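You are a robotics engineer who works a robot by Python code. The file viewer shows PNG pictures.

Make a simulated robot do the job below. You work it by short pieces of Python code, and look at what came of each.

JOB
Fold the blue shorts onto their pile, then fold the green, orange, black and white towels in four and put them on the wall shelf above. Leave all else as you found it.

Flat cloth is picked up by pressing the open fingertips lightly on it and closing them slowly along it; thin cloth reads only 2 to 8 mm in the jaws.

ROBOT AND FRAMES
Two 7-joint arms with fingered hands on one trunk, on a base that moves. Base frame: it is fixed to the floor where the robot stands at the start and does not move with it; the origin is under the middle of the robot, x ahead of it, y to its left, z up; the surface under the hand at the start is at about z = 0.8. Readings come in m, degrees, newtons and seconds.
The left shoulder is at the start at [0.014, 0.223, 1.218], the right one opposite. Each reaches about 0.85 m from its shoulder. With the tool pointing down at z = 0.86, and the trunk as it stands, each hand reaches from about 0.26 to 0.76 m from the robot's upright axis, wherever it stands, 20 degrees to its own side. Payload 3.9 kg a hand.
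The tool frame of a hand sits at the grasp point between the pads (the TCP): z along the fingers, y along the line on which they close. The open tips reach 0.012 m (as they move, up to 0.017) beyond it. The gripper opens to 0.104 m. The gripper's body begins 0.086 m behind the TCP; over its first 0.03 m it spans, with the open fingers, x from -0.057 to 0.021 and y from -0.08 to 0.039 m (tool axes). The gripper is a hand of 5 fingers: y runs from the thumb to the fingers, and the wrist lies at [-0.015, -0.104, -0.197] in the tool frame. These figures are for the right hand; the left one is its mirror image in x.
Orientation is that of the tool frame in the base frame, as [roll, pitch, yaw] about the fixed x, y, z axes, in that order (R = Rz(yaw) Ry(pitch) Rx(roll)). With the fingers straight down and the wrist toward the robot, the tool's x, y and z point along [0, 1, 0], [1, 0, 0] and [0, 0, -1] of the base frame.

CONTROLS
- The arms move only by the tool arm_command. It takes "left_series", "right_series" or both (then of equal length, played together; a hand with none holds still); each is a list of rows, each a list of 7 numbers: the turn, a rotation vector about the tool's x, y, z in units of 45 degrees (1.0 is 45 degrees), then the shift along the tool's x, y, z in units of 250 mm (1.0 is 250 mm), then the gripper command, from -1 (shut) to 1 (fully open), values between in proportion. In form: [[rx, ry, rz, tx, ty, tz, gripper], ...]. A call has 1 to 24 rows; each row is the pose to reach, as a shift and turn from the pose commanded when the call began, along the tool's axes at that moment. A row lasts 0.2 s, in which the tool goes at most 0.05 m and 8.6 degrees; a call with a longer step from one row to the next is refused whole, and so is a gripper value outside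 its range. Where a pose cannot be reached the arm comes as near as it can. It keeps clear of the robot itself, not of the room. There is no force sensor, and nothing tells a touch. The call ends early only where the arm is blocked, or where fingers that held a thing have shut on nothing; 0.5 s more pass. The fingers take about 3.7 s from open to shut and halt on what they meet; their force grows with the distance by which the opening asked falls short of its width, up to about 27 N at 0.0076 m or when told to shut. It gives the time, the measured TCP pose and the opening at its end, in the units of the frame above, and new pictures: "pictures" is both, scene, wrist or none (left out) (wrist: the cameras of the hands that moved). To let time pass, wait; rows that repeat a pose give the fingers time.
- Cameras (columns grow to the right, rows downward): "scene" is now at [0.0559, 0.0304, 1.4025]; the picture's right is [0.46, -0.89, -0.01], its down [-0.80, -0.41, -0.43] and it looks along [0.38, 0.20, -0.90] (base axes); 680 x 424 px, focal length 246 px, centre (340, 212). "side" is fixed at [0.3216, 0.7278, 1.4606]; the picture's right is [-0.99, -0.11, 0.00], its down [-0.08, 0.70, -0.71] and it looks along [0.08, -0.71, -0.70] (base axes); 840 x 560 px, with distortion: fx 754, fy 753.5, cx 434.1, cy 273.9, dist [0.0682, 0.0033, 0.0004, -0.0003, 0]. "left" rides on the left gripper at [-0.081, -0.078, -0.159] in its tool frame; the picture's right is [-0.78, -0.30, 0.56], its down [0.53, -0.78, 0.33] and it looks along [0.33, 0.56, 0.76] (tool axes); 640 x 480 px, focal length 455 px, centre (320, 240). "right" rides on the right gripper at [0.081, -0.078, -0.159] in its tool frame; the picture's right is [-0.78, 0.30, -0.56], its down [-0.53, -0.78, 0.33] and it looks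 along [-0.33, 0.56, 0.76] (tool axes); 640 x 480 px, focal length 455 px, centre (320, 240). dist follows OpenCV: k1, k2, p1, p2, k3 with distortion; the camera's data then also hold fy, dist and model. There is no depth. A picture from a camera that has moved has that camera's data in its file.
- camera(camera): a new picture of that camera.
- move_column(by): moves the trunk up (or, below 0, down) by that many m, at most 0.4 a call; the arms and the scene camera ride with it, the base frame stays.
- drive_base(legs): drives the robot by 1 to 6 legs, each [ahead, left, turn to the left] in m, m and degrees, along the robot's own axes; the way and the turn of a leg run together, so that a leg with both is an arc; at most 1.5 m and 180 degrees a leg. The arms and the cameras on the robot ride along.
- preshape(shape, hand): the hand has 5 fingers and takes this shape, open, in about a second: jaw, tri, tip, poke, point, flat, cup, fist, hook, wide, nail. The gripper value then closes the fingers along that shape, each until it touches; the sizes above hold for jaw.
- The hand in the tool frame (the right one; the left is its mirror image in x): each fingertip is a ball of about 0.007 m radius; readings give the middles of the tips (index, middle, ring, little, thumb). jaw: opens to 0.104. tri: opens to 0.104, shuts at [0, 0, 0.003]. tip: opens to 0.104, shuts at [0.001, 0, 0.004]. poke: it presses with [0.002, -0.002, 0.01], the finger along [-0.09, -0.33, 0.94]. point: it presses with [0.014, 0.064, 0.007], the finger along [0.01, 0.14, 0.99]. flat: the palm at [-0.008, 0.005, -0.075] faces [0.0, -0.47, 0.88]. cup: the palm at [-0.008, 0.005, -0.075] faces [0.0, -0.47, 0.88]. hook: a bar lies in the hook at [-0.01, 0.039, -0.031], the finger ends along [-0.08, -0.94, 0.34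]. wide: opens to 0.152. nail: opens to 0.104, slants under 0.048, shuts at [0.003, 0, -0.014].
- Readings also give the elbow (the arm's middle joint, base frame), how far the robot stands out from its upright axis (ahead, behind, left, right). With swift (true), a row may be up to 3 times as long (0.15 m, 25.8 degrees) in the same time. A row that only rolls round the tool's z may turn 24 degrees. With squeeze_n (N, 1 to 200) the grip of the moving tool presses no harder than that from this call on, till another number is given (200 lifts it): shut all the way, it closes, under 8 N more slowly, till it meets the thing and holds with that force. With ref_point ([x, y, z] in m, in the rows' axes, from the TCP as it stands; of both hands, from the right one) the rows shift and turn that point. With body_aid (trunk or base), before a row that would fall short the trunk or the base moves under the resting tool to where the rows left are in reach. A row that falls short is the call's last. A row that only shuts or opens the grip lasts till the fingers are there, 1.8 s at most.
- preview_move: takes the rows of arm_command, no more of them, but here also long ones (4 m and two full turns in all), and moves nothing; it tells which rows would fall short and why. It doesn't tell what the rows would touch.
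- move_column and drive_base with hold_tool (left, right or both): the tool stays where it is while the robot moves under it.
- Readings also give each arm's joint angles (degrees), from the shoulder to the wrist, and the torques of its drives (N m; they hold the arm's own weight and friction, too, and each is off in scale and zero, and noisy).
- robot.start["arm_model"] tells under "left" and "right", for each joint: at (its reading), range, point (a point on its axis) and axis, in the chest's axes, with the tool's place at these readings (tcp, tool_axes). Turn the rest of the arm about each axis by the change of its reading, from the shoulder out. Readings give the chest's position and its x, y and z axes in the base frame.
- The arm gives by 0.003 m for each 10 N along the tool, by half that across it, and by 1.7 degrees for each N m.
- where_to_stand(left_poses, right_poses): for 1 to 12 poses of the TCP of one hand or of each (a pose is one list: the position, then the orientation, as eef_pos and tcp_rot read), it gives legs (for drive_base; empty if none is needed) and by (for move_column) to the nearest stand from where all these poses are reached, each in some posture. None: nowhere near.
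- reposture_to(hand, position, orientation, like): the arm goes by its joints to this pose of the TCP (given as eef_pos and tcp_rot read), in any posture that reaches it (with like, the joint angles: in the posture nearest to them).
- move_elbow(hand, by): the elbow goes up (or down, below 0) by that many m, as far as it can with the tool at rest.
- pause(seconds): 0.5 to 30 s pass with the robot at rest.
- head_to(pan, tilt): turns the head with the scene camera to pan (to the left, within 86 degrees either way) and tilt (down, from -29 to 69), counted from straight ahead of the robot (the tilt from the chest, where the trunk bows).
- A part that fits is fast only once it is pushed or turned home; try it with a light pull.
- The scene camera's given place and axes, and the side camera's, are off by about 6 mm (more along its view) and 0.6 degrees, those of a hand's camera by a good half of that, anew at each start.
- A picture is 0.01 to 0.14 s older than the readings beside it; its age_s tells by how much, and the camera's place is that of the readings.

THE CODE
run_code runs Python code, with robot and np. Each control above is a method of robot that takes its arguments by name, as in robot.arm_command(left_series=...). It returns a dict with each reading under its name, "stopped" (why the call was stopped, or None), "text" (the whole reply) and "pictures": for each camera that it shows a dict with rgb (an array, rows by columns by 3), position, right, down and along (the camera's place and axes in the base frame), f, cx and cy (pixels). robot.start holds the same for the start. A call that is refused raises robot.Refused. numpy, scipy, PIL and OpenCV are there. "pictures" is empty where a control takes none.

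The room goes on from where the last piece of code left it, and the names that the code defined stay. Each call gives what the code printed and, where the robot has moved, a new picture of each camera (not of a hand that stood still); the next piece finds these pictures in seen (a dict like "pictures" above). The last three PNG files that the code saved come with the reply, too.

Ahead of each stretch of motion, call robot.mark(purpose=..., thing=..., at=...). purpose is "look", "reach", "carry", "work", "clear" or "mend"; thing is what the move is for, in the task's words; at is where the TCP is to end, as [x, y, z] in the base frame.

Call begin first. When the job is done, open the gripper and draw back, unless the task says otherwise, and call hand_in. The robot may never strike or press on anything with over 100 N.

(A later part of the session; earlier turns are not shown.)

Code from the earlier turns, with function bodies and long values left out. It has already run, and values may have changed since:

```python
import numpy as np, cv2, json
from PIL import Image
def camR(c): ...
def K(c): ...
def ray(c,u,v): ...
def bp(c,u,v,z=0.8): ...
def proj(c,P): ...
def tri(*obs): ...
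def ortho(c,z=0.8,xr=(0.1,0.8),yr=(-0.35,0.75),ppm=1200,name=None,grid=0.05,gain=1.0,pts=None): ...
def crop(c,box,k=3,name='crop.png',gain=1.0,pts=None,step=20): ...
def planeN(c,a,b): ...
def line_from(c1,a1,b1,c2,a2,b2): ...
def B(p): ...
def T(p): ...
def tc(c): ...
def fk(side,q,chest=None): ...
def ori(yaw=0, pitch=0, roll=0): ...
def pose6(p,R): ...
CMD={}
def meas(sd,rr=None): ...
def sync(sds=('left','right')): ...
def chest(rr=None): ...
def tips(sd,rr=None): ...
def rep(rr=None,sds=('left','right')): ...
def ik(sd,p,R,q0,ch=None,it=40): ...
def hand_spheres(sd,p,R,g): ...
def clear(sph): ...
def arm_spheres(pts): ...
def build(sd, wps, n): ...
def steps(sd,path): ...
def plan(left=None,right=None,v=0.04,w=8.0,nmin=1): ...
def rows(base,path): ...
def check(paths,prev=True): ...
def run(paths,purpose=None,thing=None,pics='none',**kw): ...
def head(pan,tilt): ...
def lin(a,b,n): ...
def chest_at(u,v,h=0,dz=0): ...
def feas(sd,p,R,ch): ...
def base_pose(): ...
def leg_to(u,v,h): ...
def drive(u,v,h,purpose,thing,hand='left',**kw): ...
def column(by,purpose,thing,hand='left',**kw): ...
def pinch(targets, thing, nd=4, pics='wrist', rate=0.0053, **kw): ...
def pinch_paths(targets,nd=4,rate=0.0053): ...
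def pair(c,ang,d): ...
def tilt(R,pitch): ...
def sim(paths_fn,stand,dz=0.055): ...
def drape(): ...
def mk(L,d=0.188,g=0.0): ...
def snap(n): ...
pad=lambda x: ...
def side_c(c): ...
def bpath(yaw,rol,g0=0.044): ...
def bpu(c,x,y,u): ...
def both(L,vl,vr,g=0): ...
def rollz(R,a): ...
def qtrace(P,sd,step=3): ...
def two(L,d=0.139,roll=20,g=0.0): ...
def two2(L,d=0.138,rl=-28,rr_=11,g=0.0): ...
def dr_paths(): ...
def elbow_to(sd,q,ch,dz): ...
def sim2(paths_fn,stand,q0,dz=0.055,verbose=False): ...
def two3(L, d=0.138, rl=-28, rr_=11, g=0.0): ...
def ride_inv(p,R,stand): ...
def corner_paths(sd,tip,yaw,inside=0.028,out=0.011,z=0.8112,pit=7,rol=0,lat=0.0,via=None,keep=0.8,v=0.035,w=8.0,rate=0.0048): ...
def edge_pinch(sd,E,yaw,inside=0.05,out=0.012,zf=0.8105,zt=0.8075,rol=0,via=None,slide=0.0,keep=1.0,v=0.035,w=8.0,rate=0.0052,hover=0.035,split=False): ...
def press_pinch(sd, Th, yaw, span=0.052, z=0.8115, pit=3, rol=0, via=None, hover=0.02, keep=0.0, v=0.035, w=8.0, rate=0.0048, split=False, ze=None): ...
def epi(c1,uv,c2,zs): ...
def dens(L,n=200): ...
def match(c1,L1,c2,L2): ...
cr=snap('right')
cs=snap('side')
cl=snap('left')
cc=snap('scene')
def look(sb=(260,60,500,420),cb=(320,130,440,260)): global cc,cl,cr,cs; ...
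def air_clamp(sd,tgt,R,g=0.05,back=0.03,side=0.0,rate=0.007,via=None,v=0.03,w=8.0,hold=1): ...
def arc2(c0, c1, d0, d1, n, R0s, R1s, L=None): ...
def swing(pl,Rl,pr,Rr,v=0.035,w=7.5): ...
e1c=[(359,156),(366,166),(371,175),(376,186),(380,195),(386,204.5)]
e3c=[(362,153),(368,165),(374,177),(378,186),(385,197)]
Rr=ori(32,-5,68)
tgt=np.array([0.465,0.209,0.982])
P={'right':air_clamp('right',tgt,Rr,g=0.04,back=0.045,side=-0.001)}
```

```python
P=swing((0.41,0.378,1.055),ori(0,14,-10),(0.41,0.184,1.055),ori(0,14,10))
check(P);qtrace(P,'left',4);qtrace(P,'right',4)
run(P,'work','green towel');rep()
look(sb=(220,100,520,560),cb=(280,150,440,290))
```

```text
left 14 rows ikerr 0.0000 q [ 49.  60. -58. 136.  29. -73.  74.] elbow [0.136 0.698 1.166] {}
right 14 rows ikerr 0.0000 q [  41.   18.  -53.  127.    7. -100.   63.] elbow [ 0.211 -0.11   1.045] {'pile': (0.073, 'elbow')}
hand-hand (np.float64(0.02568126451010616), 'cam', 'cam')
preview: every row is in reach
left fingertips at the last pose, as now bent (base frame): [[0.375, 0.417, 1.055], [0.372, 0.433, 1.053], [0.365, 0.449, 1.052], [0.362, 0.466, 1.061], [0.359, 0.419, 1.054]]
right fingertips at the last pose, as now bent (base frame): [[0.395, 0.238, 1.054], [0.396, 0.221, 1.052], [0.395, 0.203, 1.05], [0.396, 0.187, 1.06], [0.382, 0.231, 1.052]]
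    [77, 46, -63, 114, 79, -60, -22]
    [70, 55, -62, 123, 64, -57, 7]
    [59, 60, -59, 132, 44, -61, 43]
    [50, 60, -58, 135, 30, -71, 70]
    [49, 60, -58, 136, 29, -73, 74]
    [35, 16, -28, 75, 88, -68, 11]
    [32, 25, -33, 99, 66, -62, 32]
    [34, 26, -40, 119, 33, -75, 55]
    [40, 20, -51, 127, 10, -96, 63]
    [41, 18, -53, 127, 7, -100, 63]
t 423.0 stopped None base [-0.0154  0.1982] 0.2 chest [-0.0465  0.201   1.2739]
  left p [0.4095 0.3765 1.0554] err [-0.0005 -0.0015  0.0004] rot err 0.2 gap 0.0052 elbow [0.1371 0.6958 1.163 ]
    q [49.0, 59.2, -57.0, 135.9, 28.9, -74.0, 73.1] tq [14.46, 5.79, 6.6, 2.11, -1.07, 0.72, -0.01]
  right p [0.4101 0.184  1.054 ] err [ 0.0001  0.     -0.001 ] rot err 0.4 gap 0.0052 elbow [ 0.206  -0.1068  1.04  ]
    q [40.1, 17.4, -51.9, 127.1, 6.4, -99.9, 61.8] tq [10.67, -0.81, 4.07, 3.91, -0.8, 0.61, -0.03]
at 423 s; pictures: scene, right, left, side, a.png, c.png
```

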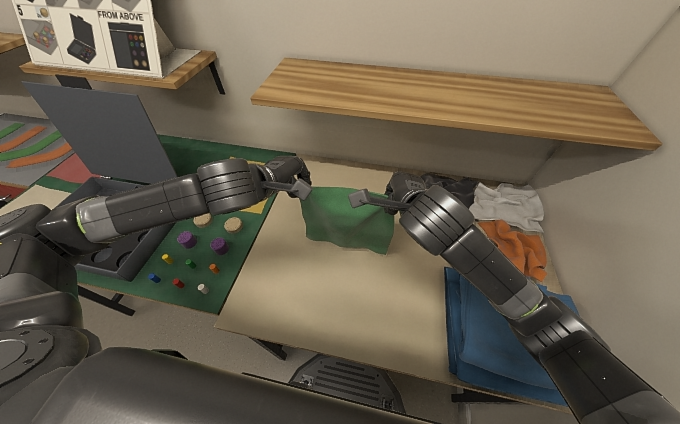

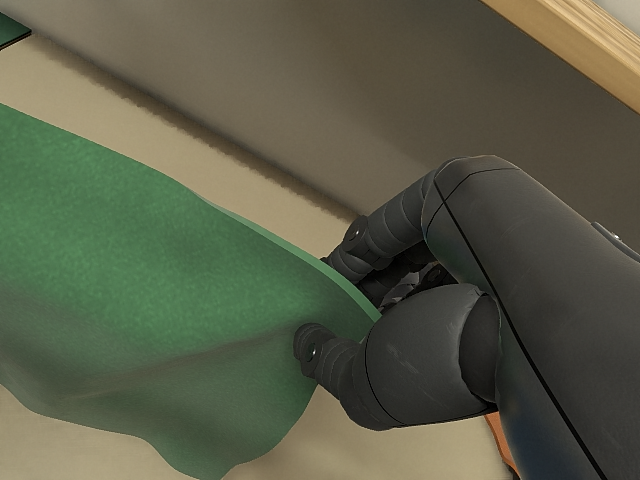

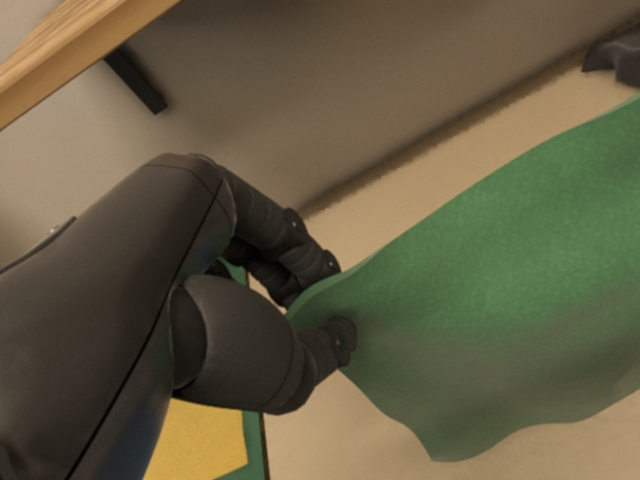

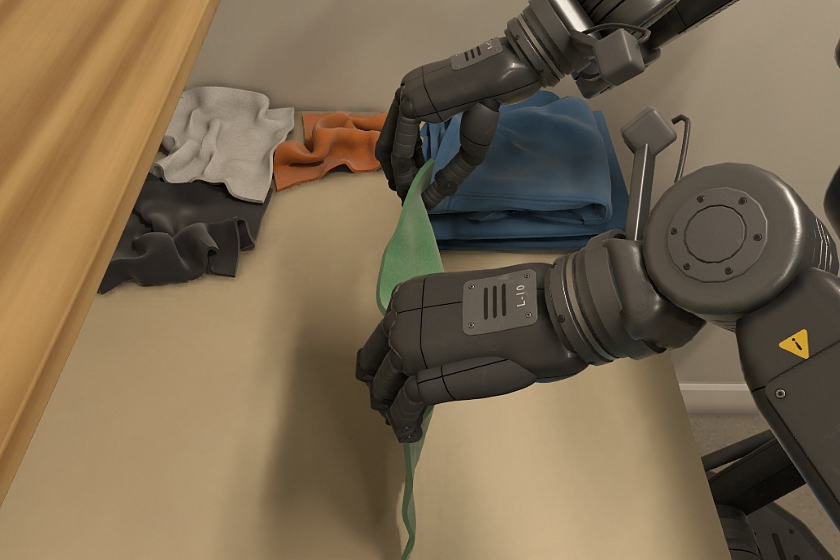

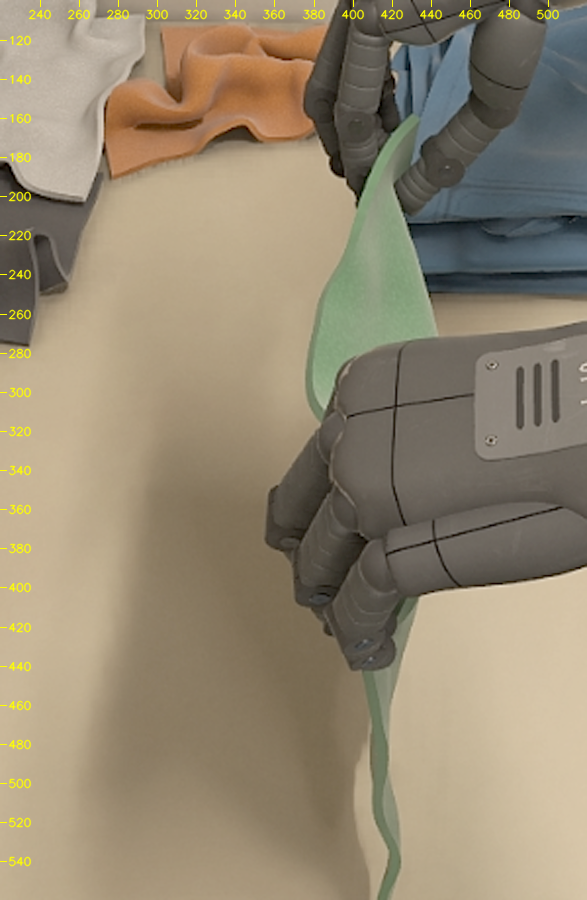

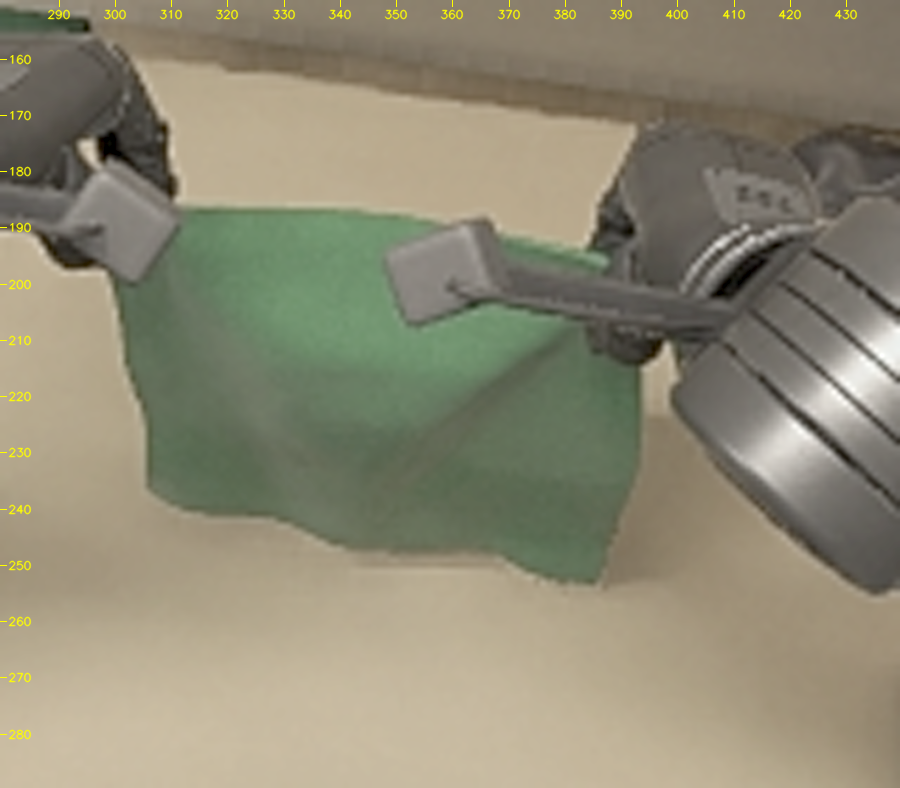

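```python
for uv in [(306,236),(386,253),(345,247)]: print(uv,bpu(cc,*uv,0.41).round(3),bpu(cc,*uv,0.42).round(3))
print(tri((cl,432,460),(cc,306,236)))
def both(L,vc,d,roll=10,g=0.0,yaw=0):
    WL=[];WR=[]
    for w in L:
        u,z,pit=w[:3];dd=w[3] if len(w)>3 else d
        WL.append(((u,vc+dd/2,z),ori(yaw,pit,-roll),g));WR.append(((u,vc-dd/2,z),ori(-yaw,pit,roll),g))
    return dict(left=WL,right=WR)
P=plan(**both([(0.418,1.03,14),(0.455,0.995,12),(0.50,0.95,8),(0.545,0.905,5)],0.281,0.203),v=0.02)
check(P);qtrace(P,'left',4);qtrace(P,'right',4)
```

```text
(306, 236) [0.41  0.395 0.861] [0.42  0.399 0.844]
(386, 253) [0.41  0.159 0.848] [0.42  0.157 0.831]
(345, 247) [0.41  0.278 0.84 ] [0.42  0.279 0.822]
(array([0.4164, 0.3964, 0.8512]), [0.0011, 0.0011])
left 13 rows ikerr 0.0003 q [ 49.  41. -65.  91.  33. -52.  57.] elbow [0.194 0.627 1.113] {}
right 13 rows ikerr 0.0003 q [ 42.  14. -52.  84.  14. -67.  54.] elbow [ 0.216 -0.085  1.042] {}
hand-hand (np.float64(0.02985327181312475), 'cam', 'cam')
preview: every row is in reach
left fingertips at the last pose, as now bent (base frame): [[0.508, 0.437, 0.903], [0.506, 0.454, 0.9], [0.499, 0.469, 0.901], [0.497, 0.486, 0.911], [0.493, 0.441, 0.904]]
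right fingertips at the last pose, as now bent (base frame): [[0.53, 0.249, 0.902], [0.53, 0.232, 0.901], [0.528, 0.215, 0.899], [0.531, 0.199, 0.909], [0.516, 0.241, 0.903]]
    [48, 60, -57, 135, 28, -72, 73]
    [46, 56, -60, 124, 25, -65, 70]
    [48, 48, -63, 106, 30, -58, 63]
    [49, 41, -65, 91, 33, -52, 57]
    [39, 18, -52, 126, 6, -98, 62]
    [37, 19, -52, 117, 6, -87, 61]
    [39, 17, -52, 99, 11, -76, 58]
    [42, 14, -52, 84, 14, -67, 54]
at 425 s; pictures: scene, side
```

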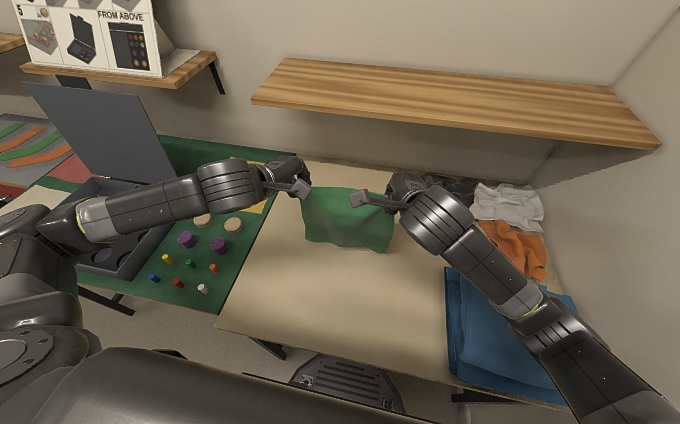

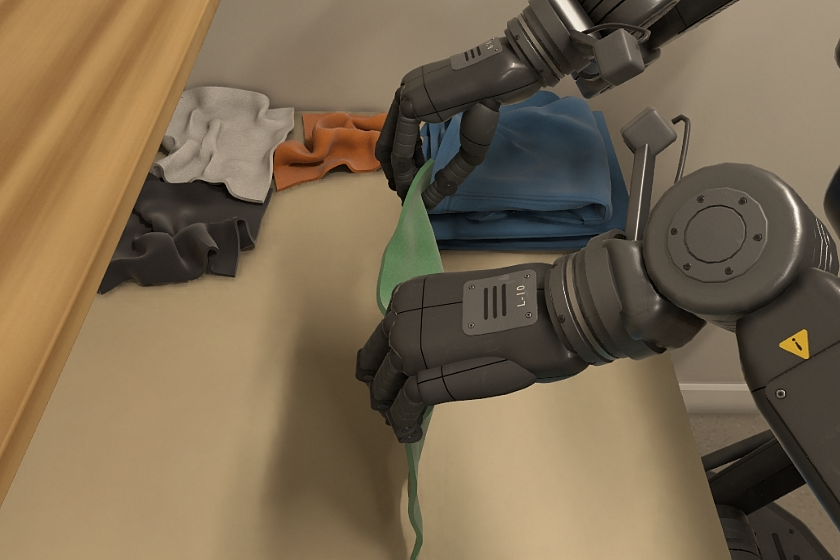

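```python
P=plan(**both([(0.42,1.012,14),(0.457,0.975,12),(0.50,0.932,8),(0.54,0.893,6)],0.281,0.202),v=0.02)
run(P,'work','green towel');rep()
look(sb=(200,200,500,560),cb=(280,150,440,290))
```

```text
t 428.1 stopped None base [-0.0154  0.1982] 0.2 chest [-0.0453  0.2008  1.2748]
  left p [0.5393 0.3799 0.8932] err [-0.0007 -0.0021  0.0002] rot err 0.3 gap 0.0053 elbow [0.1865 0.6275 1.108 ]
    q [47.3, 41.8, -64.9, 92.1, 29.7, -50.1, 59.2] tq [19.24, 5.41, 7.25, 4.39, -0.8, 0.82, 0.07]
  right p [0.5399 0.1804 0.8924] err [-0.0001  0.0004 -0.0006] rot err 0.2 gap 0.0052 elbow [ 0.2089 -0.09    1.038 ]
    q [40.2, 14.6, -53.1, 84.9, 11.9, -64.9, 56.4] tq [13.27, -0.42, 4.66, 5.74, -0.7, 0.55, -0.01]
at 428 s; pictures: scene, right, left, side, a.png, c.png
```

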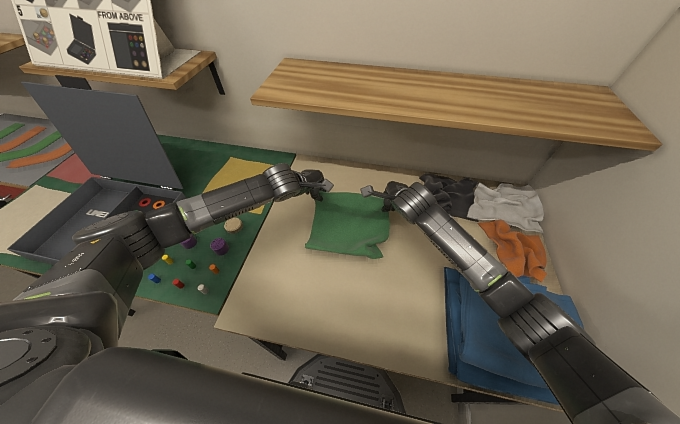

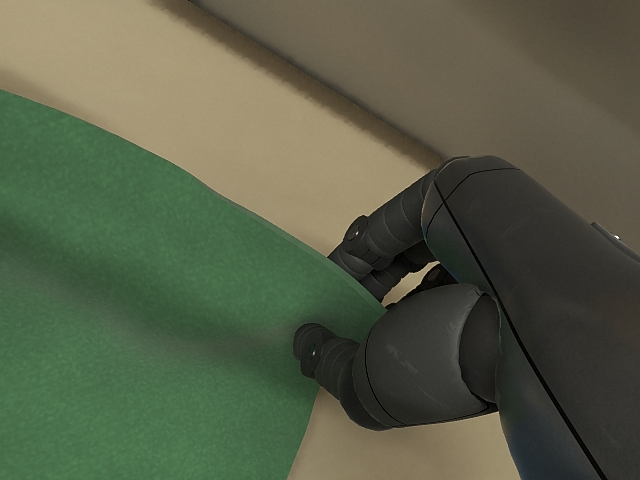

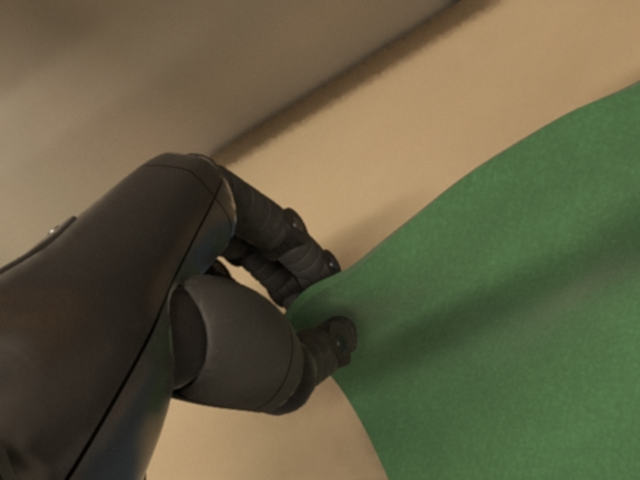

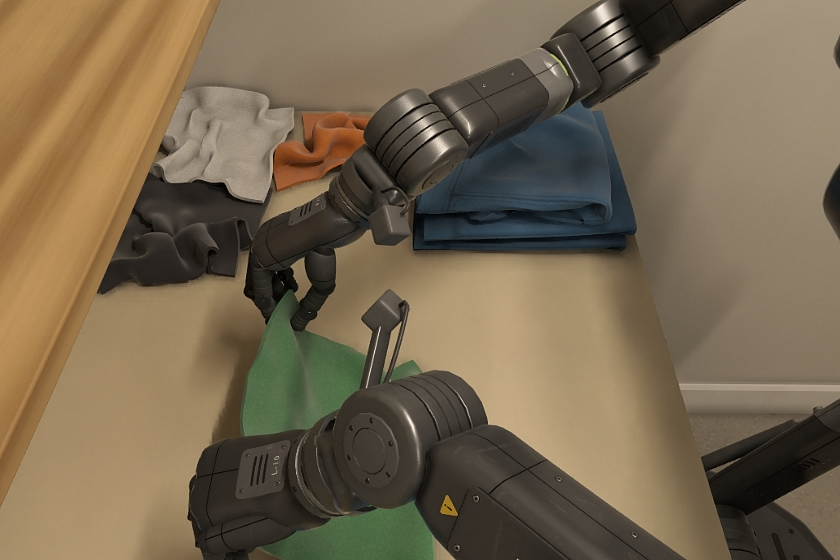

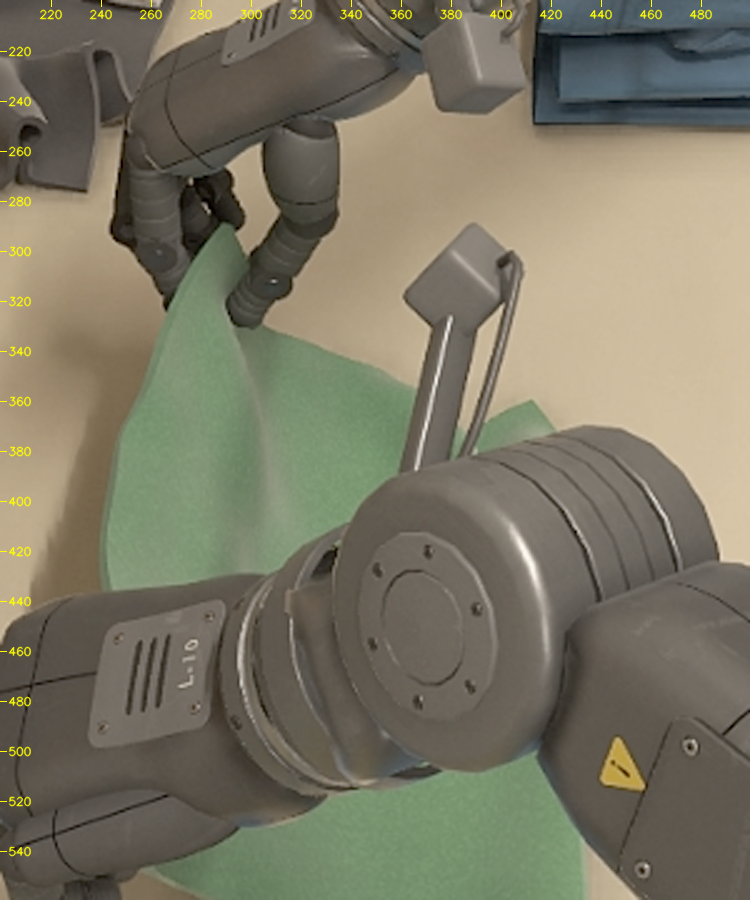

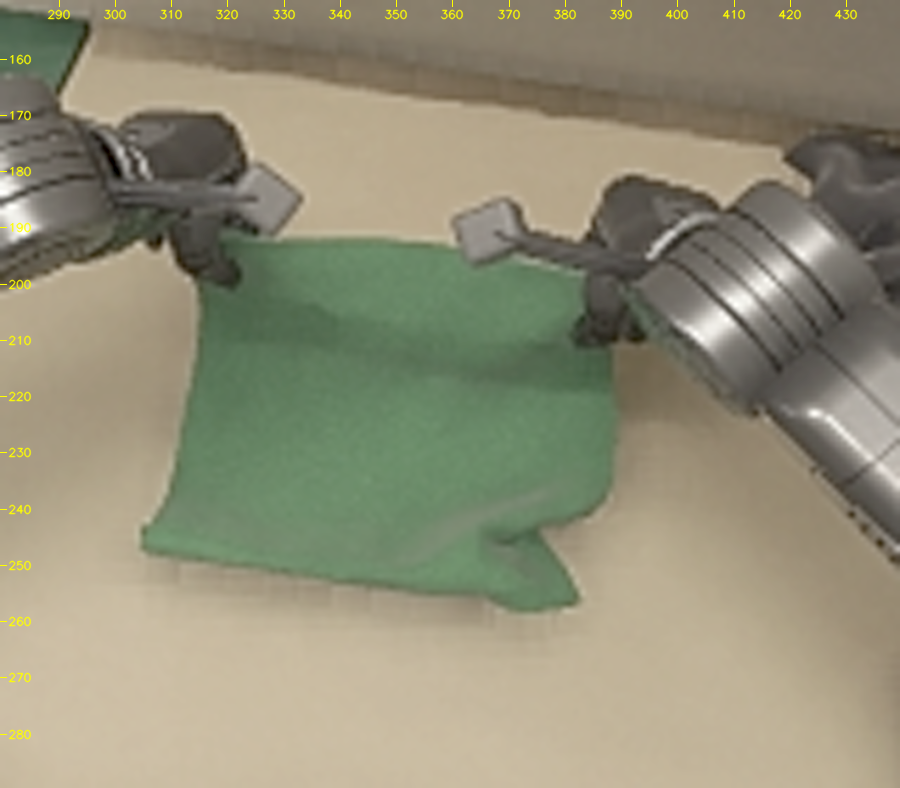

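```python
ortho(cc,0.806,(0.32,0.62),(0.10,0.46),2600,'a.png',grid=0.02,gain=1.5);ortho(cs,0.806,(0.32,0.62),(0.10,0.46),2600,'b.png',grid=0.02,gain=1.5);
print(cc['position'])
```

```text
[0.0519 0.2172 1.4746]
at 428 s; pictures: a.png, b.png
```

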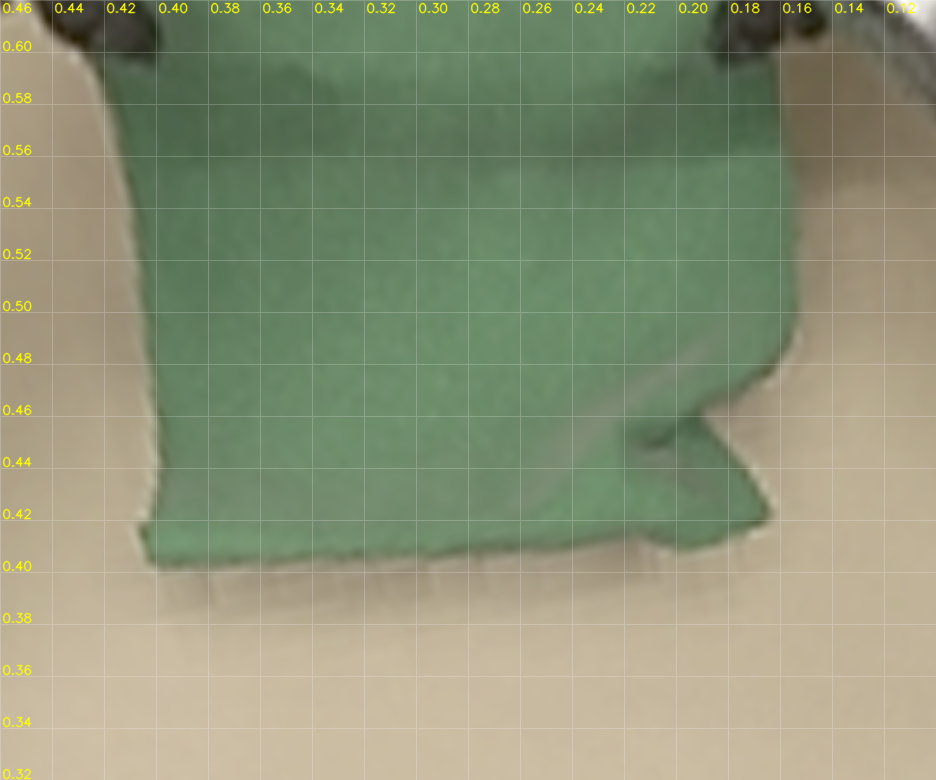

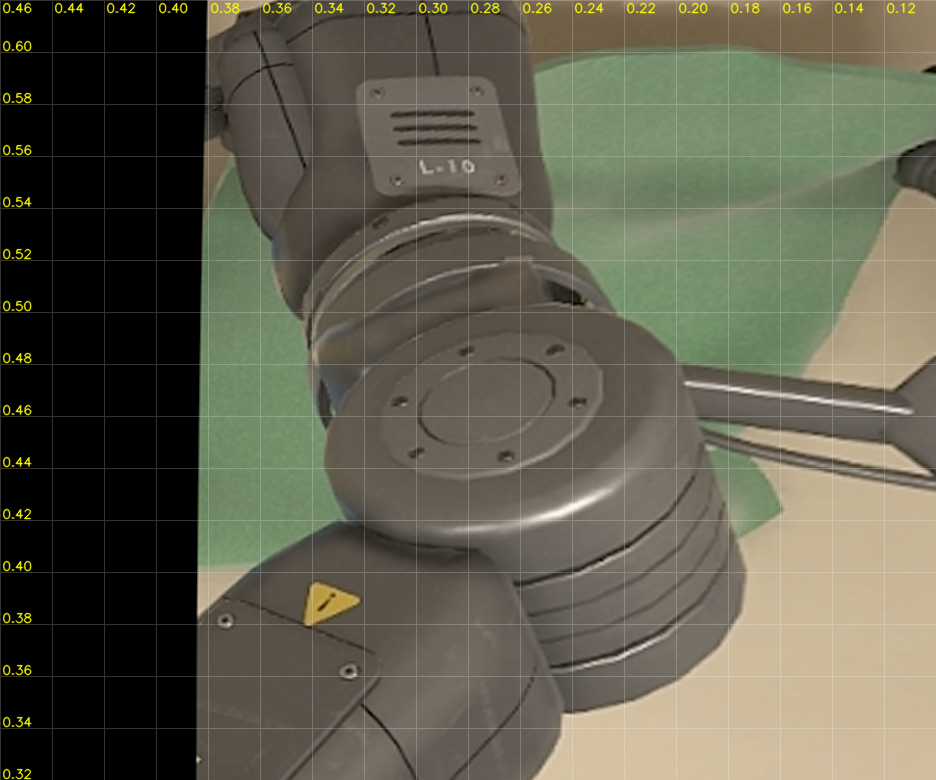

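```python
P=plan(**both([(0.575,0.912,10),(0.612,0.905,14)],0.281,0.204),v=0.016)
check(P,prev=False)
run(P,'work','green towel');rep()
look(None,None)
ortho(cc,0.806,(0.36,0.68),(0.10,0.46),2600,'a.png',grid=0.02,gain=1.5);ortho(cs,0.806,(0.36,0.68),(0.10,0.46),2600,'b.png',grid=0.02,gain=1.5);
```

```text
left 6 rows ikerr 0.0003 q [ 51.  35. -64.  78.  26. -40.  56.] elbow [0.214 0.598 1.106] {}
right 6 rows ikerr 0.0003 q [ 46.  10. -53.  71.   8. -52.  55.] elbow [ 0.234 -0.067  1.056] {}
hand-hand (np.float64(0.03440327632318582), 'cam', 'cam')
t 429.8 stopped None base [-0.0154  0.1982] 0.2 chest [-0.0446  0.2009  1.2745]
  left p [0.6116 0.381  0.9049] err [-0.0004 -0.002  -0.0001] rot err 0.1 gap 0.0053 elbow [0.2134 0.5992 1.108 ]
    q [51.1, 35.6, -64.8, 78.7, 26.0, -40.7, 56.8] tq [21.9, 4.25, 7.28, 4.45, -0.78, 0.97, 0.09]
  right p [0.6126 0.1793 0.9039] err [ 0.0006  0.0003 -0.0011] rot err 0.3 gap 0.0052 elbow [ 0.2318 -0.0665  1.054 ]
    q [45.2, 10.4, -52.1, 70.9, 7.9, -52.7, 54.7] tq [15.11, -0.95, 4.62, 5.87, -0.54, 0.81, -0.09]
at 430 s; pictures: scene, right, left, side, a.png, b.png
```

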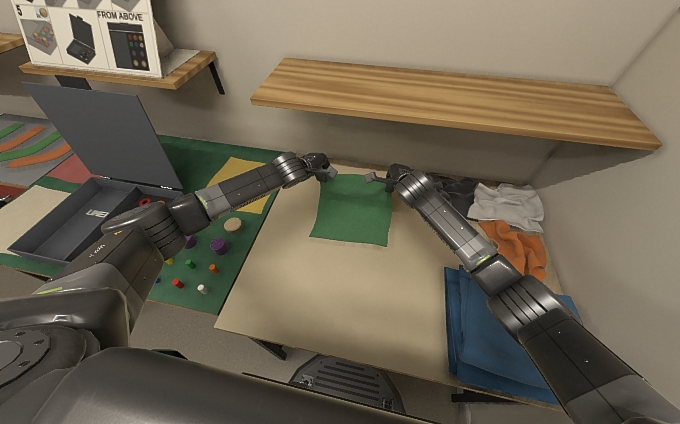

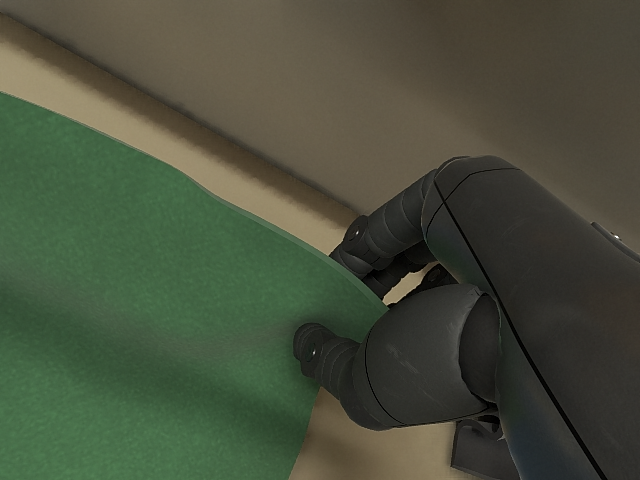

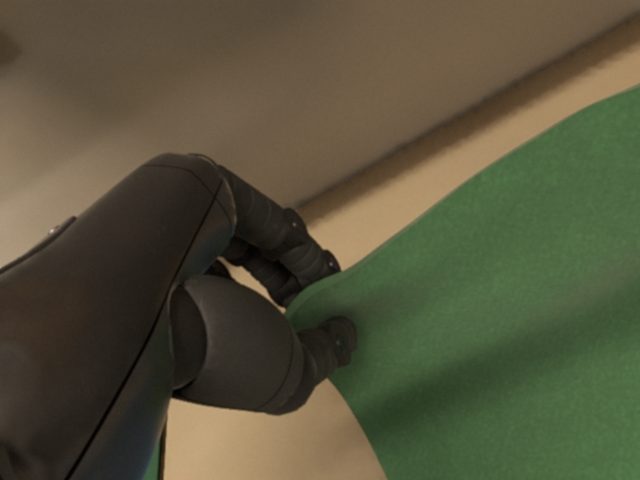

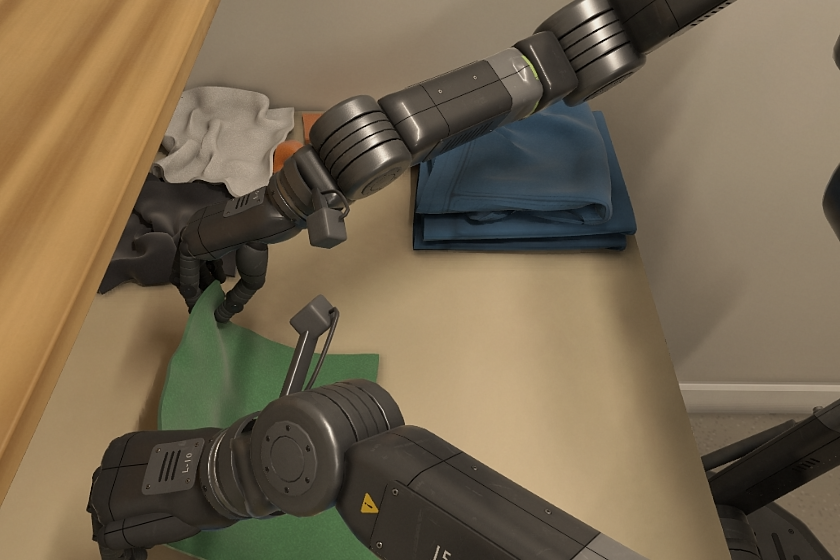

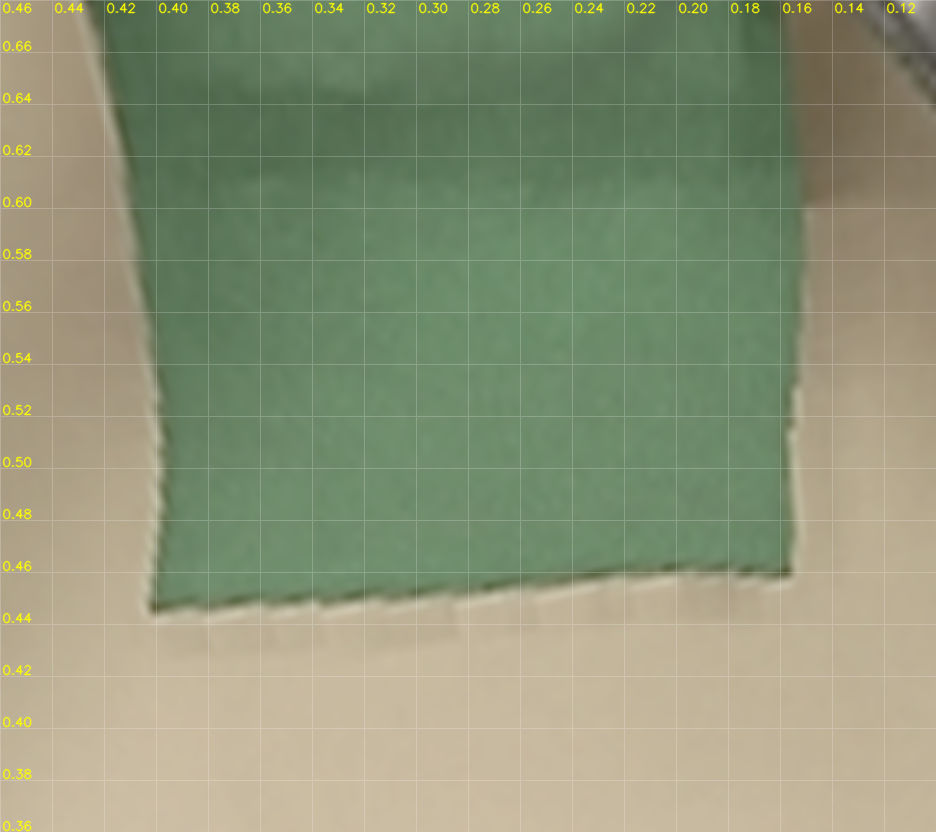

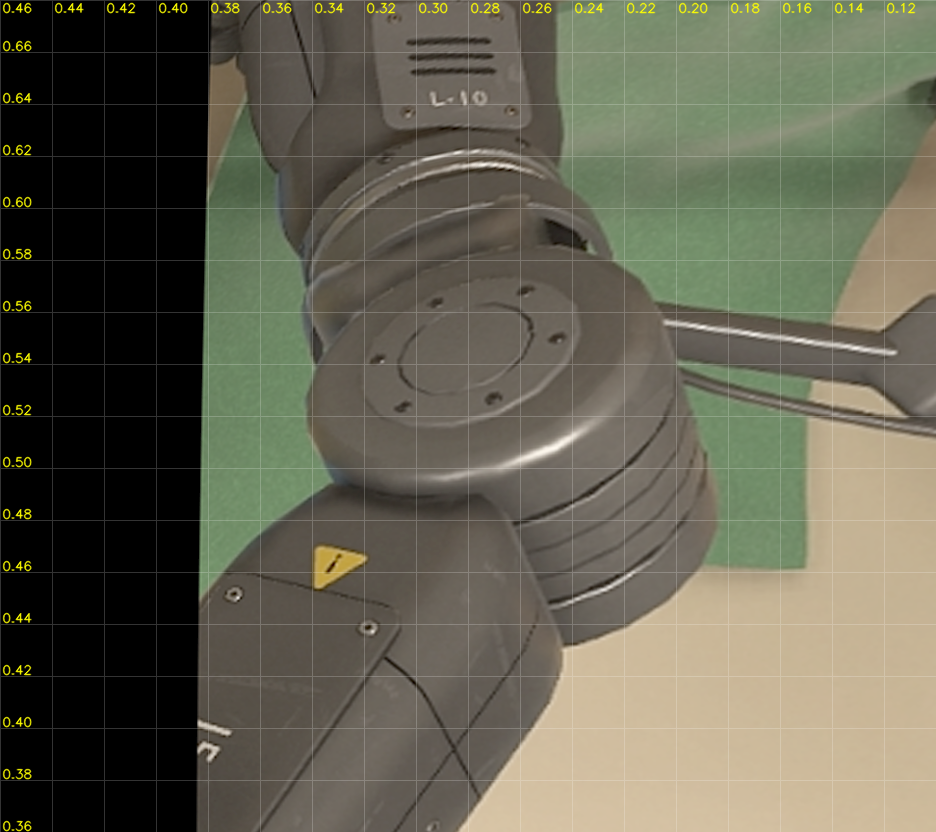

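```python
def both2(L,vl,vr,roll=10,g=0.0):
    # (u, z, pitch, du): du = right minus left
    WL=[];WR=[]
    for u,z,pit,du in L:
        WL.append(((u-du/2,vl,z),ori(0,pit,-roll),g));WR.append(((u+du/2,vr,z),ori(0,pit,roll),g))
    return dict(left=WL,right=WR)
P=plan(**both2([(0.578,0.913,16,0.005),(0.533,0.895,24,0.012),(0.498,0.862,32,0.018),(0.482,0.836,36,0.02)],0.381,0.177),v=0.018)
check(P,prev=False)
run(P,'work','green towel');rep()
look(None,None)
ortho(cc,0.806,(0.36,0.68),(0.10,0.46),2600,'a.png',grid=0.02,gain=1.5);ortho(cs,0.806,(0.36,0.68),(0.10,0.46),2600,'b.png',grid=0.02,gain=1.5);
```

```text
left 13 rows ikerr 0.0002 q [  9.  38. -46.  98. -46. -32.  97.] elbow [0.05  0.615 1.014] {'table': (0.048, 'th')}
right 13 rows ikerr 0.0003 q [ 16.  16. -53.  88. -48. -42.  87.] elbow [ 0.094 -0.095  0.971] {'table': (0.048, 'th'), 'pile': (0.026, 'fore')}
hand-hand (np.float64(0.03570276995676072), 'cam', 'cam')
t 433.9 stopped None base [-0.0154  0.1982] 0.2 chest [-0.0471  0.2007  1.2745]
  left p [0.471  0.3795 0.8363] err [-0.001  -0.0015  0.0003] rot err 0.3 gap 0.0055 elbow [0.0489 0.6135 1.014 ]
    q [9.2, 38.1, -46.3, 97.9, -46.1, -32.4, 96.3] tq [11.95, 7.14, 4.76, 7.23, -0.83, 0.16, 0.04]
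  right p [0.4928 0.1773 0.8355] err [ 0.0008  0.0003 -0.0005] rot err 0.3 gap 0.0055 elbow [ 0.0964 -0.0969  0.973 ]
    q [16.8, 15.8, -53.6, 87.5, -47.5, -42.3, 87.0] tq [9.1, -0.71, 3.22, 6.29, -0.77, 0.21, -0.09]
at 434 s; pictures: scene, right, left, side, a.png, b.png
```

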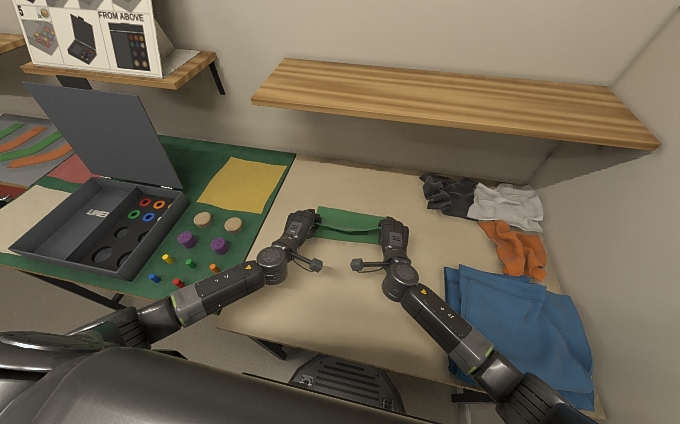

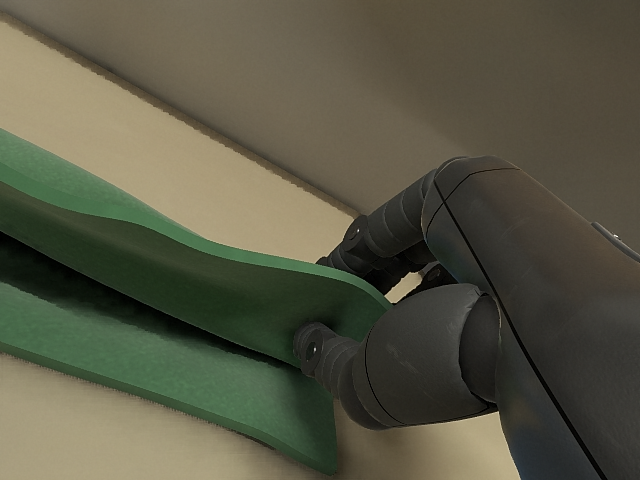

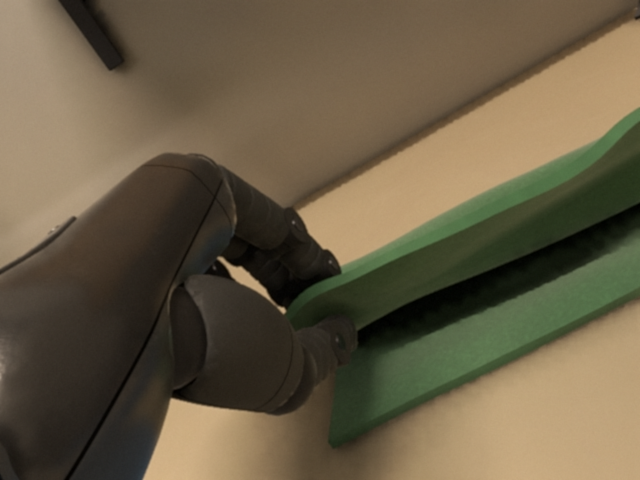

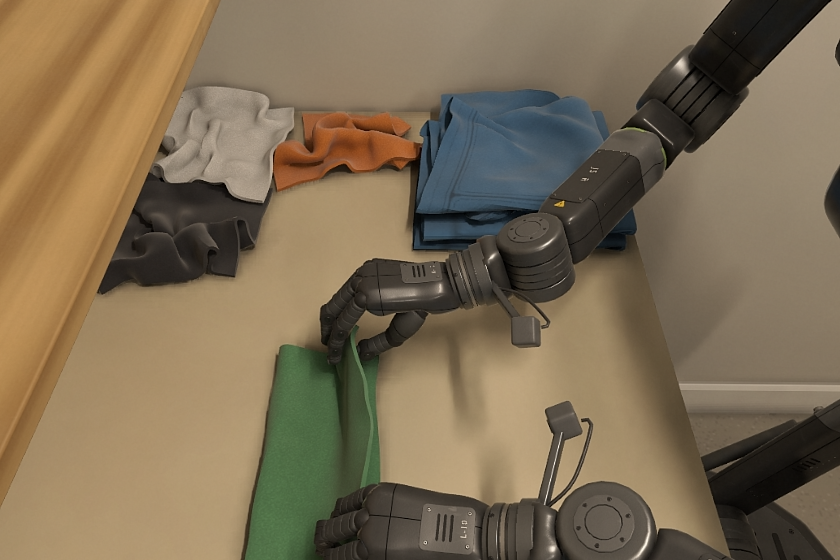

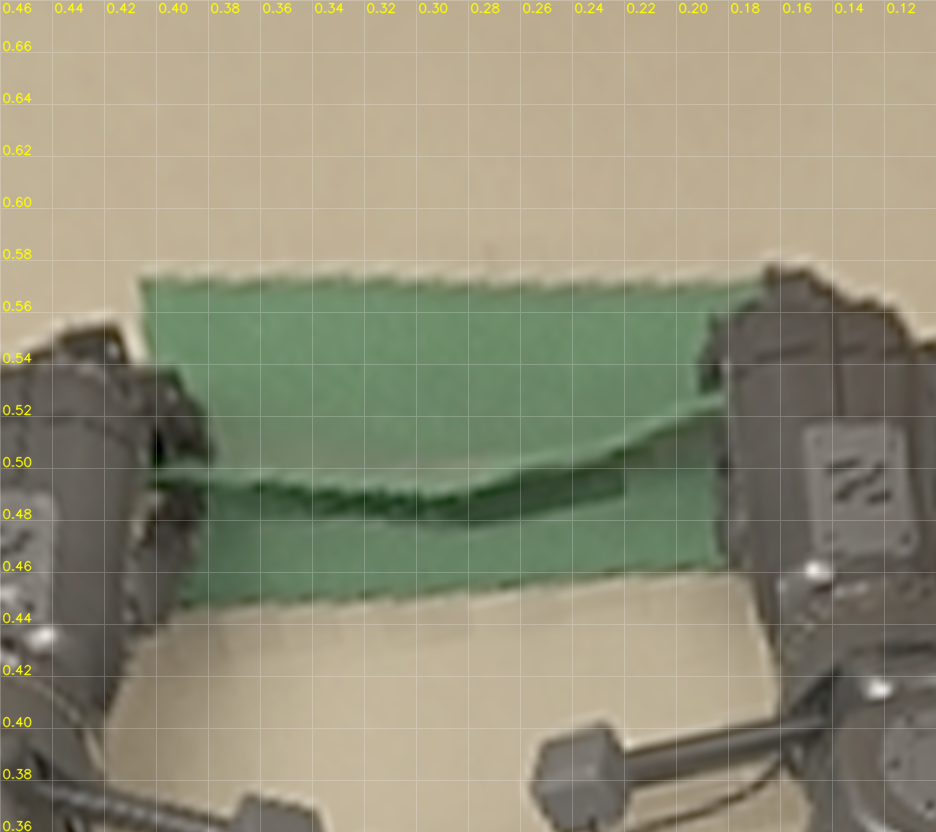

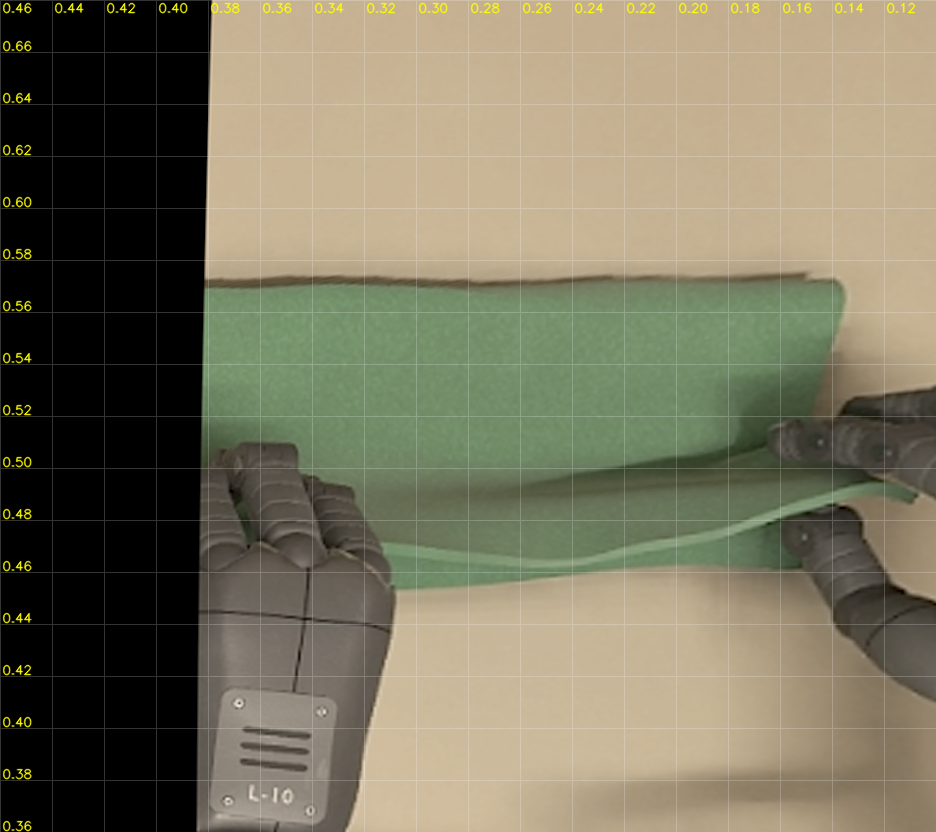

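```python
def intool(sd,c,x,y,yy=0.0):
    p,R=meas(sd);d=R.T@ray(c,x,y);o=R.T@(c['position']-p);return (o+d*(yy-o[1])/d[1]).round(4)
for uv in [(288,313),(310,291),(350,272),(420,240),(520,185)]: print('L',uv,intool('left',cl,*uv))
for uv in [(390,303),(360,284),(320,271),(230,253),(140,220)]: print('R',uv,intool('right',cr,*uv))
print(bp(cl,331,445,0.803),bp(cr,336,475,0.803))
crop(cs,(240,280,440,420),4.5,'a.png',gain=1.5);
```

```text
L (288, 313) [ 0.0008  0.     -0.0259]
L (310, 291) [-0.0136  0.     -0.0306]
L (350, 272) [-0.0291  0.     -0.0267]
L (420, 240) [-0.0549  0.     -0.0194]
L (520, 185) [-0.0915  0.     -0.0149]
R (390, 303) [-0.0031  0.     -0.0438]
R (360, 284) [ 0.0104  0.     -0.0431]
R (320, 271) [ 0.0229  0.     -0.0361]
R (230, 253) [ 0.0484  0.     -0.013 ]
R (140, 220) [0.0801 0.     0.0019]
[0.4435 0.3976 0.803 ] [0.4544 0.1486 0.803 ]
at 434 s; pictures: a.png
```

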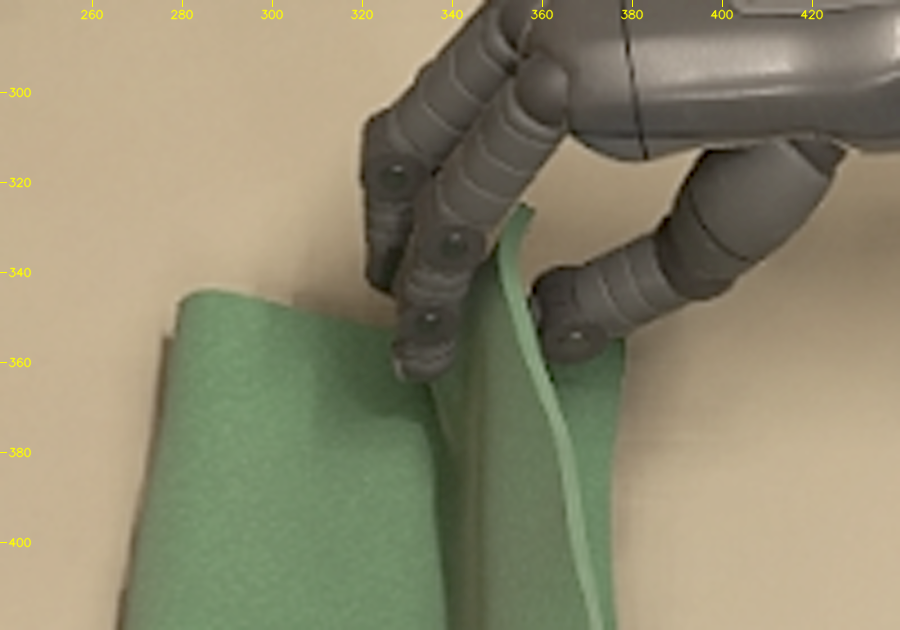

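```python
def release_back(sd,dz=-0.008,du=0.002,g=0.04,back=0.062,side=0.0):
    p,R,_=CMD[sd];a=(p+[du,0,dz],R,0.0);y=R[:,1];f=np.array([y[0],y[1],0]);f/=np.linalg.norm(f)
    b=(a[0]-f*0.022+[0,side*0.4,y[2]*g/2+0.001],R,g);c=(b[0]-f*(back-0.022-g/2*np.hypot(y[0],y[1]))*1.0+[0,side*0.6,0.008],R,g+0.008)
    return lin(CMD[sd],a,1)+lin((a[0],R,0.004),b,6)+lin(b,c,2)
def chain(first,nxt,**kw):
    sv=dict(CMD)
    for sd in first: CMD[sd]=first[sd][-1]
    try: P=nxt()
    finally: CMD.update(sv)
    return {sd:first[sd]+P[sd] for sd in first}
P0={'left':release_back('left',side=0.004,back=0.066),'right':release_back('right',side=-0.004,back=0.07)}
P=chain(P0,lambda:plan(left=[((0.425,0.40,0.885),ori(-15,26,-8),0.055),((0.47,0.43,0.91),ori(-65,8,0),0.065)],right=[((0.43,0.16,0.89),ori(5,26,10),0.055),((0.44,0.07,0.95),ori(15,15,10),0.06)],v=0.035))
check(P,prev=False)
run(P,'clear','green towel');rep()
look(None,None)
ortho(cc,0.806,(0.36,0.68),(0.10,0.46),2600,'a.png',grid=0.02,gain=1.5);ortho(cl,0.806,(0.36,0.68),(0.10,0.46),2600,'b.png',grid=0.02,gain=1.5);
```

```text
left 21 rows ikerr 0.0002 q [ 102.   44. -147.   85.    9.   25.   73.] elbow [0.235 0.641 1.308] {'table': (0.04, 'th'), 'cam': (0.068, 'elbow')}
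right 21 rows ikerr 0.0000 q [ 32.  48. -53. 118.  23. -52.  52.] elbow [ 0.124 -0.257  1.087] {'table': (0.04, 'th'), 'wall': (0.021, 'elbow'), 'pile': (0.024, 'fore')}
hand-hand (np.float64(0.03766786362628918), 'cam', 'cam')
t 439.7 stopped None base [-0.0154  0.1982] 0.2 chest [-0.0459  0.2     1.2758]
  left p [0.4701 0.4278 0.9098] err [ 0.0001 -0.0022 -0.0002] rot err 0.2 gap 0.0636 elbow [0.2336 0.6431 1.307 ]
    q [101.1, 44.3, -145.8, 85.6, 6.9, 24.1, 73.9] tq [21.47, -1.77, 5.58, -1.38, 0.39, 0.41, 0.0]
  right p [0.4411 0.0694 0.9487] err [ 0.0011 -0.0006 -0.0013] rot err 0.3 gap 0.0588 elbow [ 0.1237 -0.2582  1.089 ]
    q [32.0, 48.5, -53.2, 118.6, 22.3, -51.8, 53.3] tq [9.33, 3.82, 5.89, 4.57, -0.66, 0.63, 0.03]
at 440 s; pictures: scene, right, left, side, a.png, b.png
```

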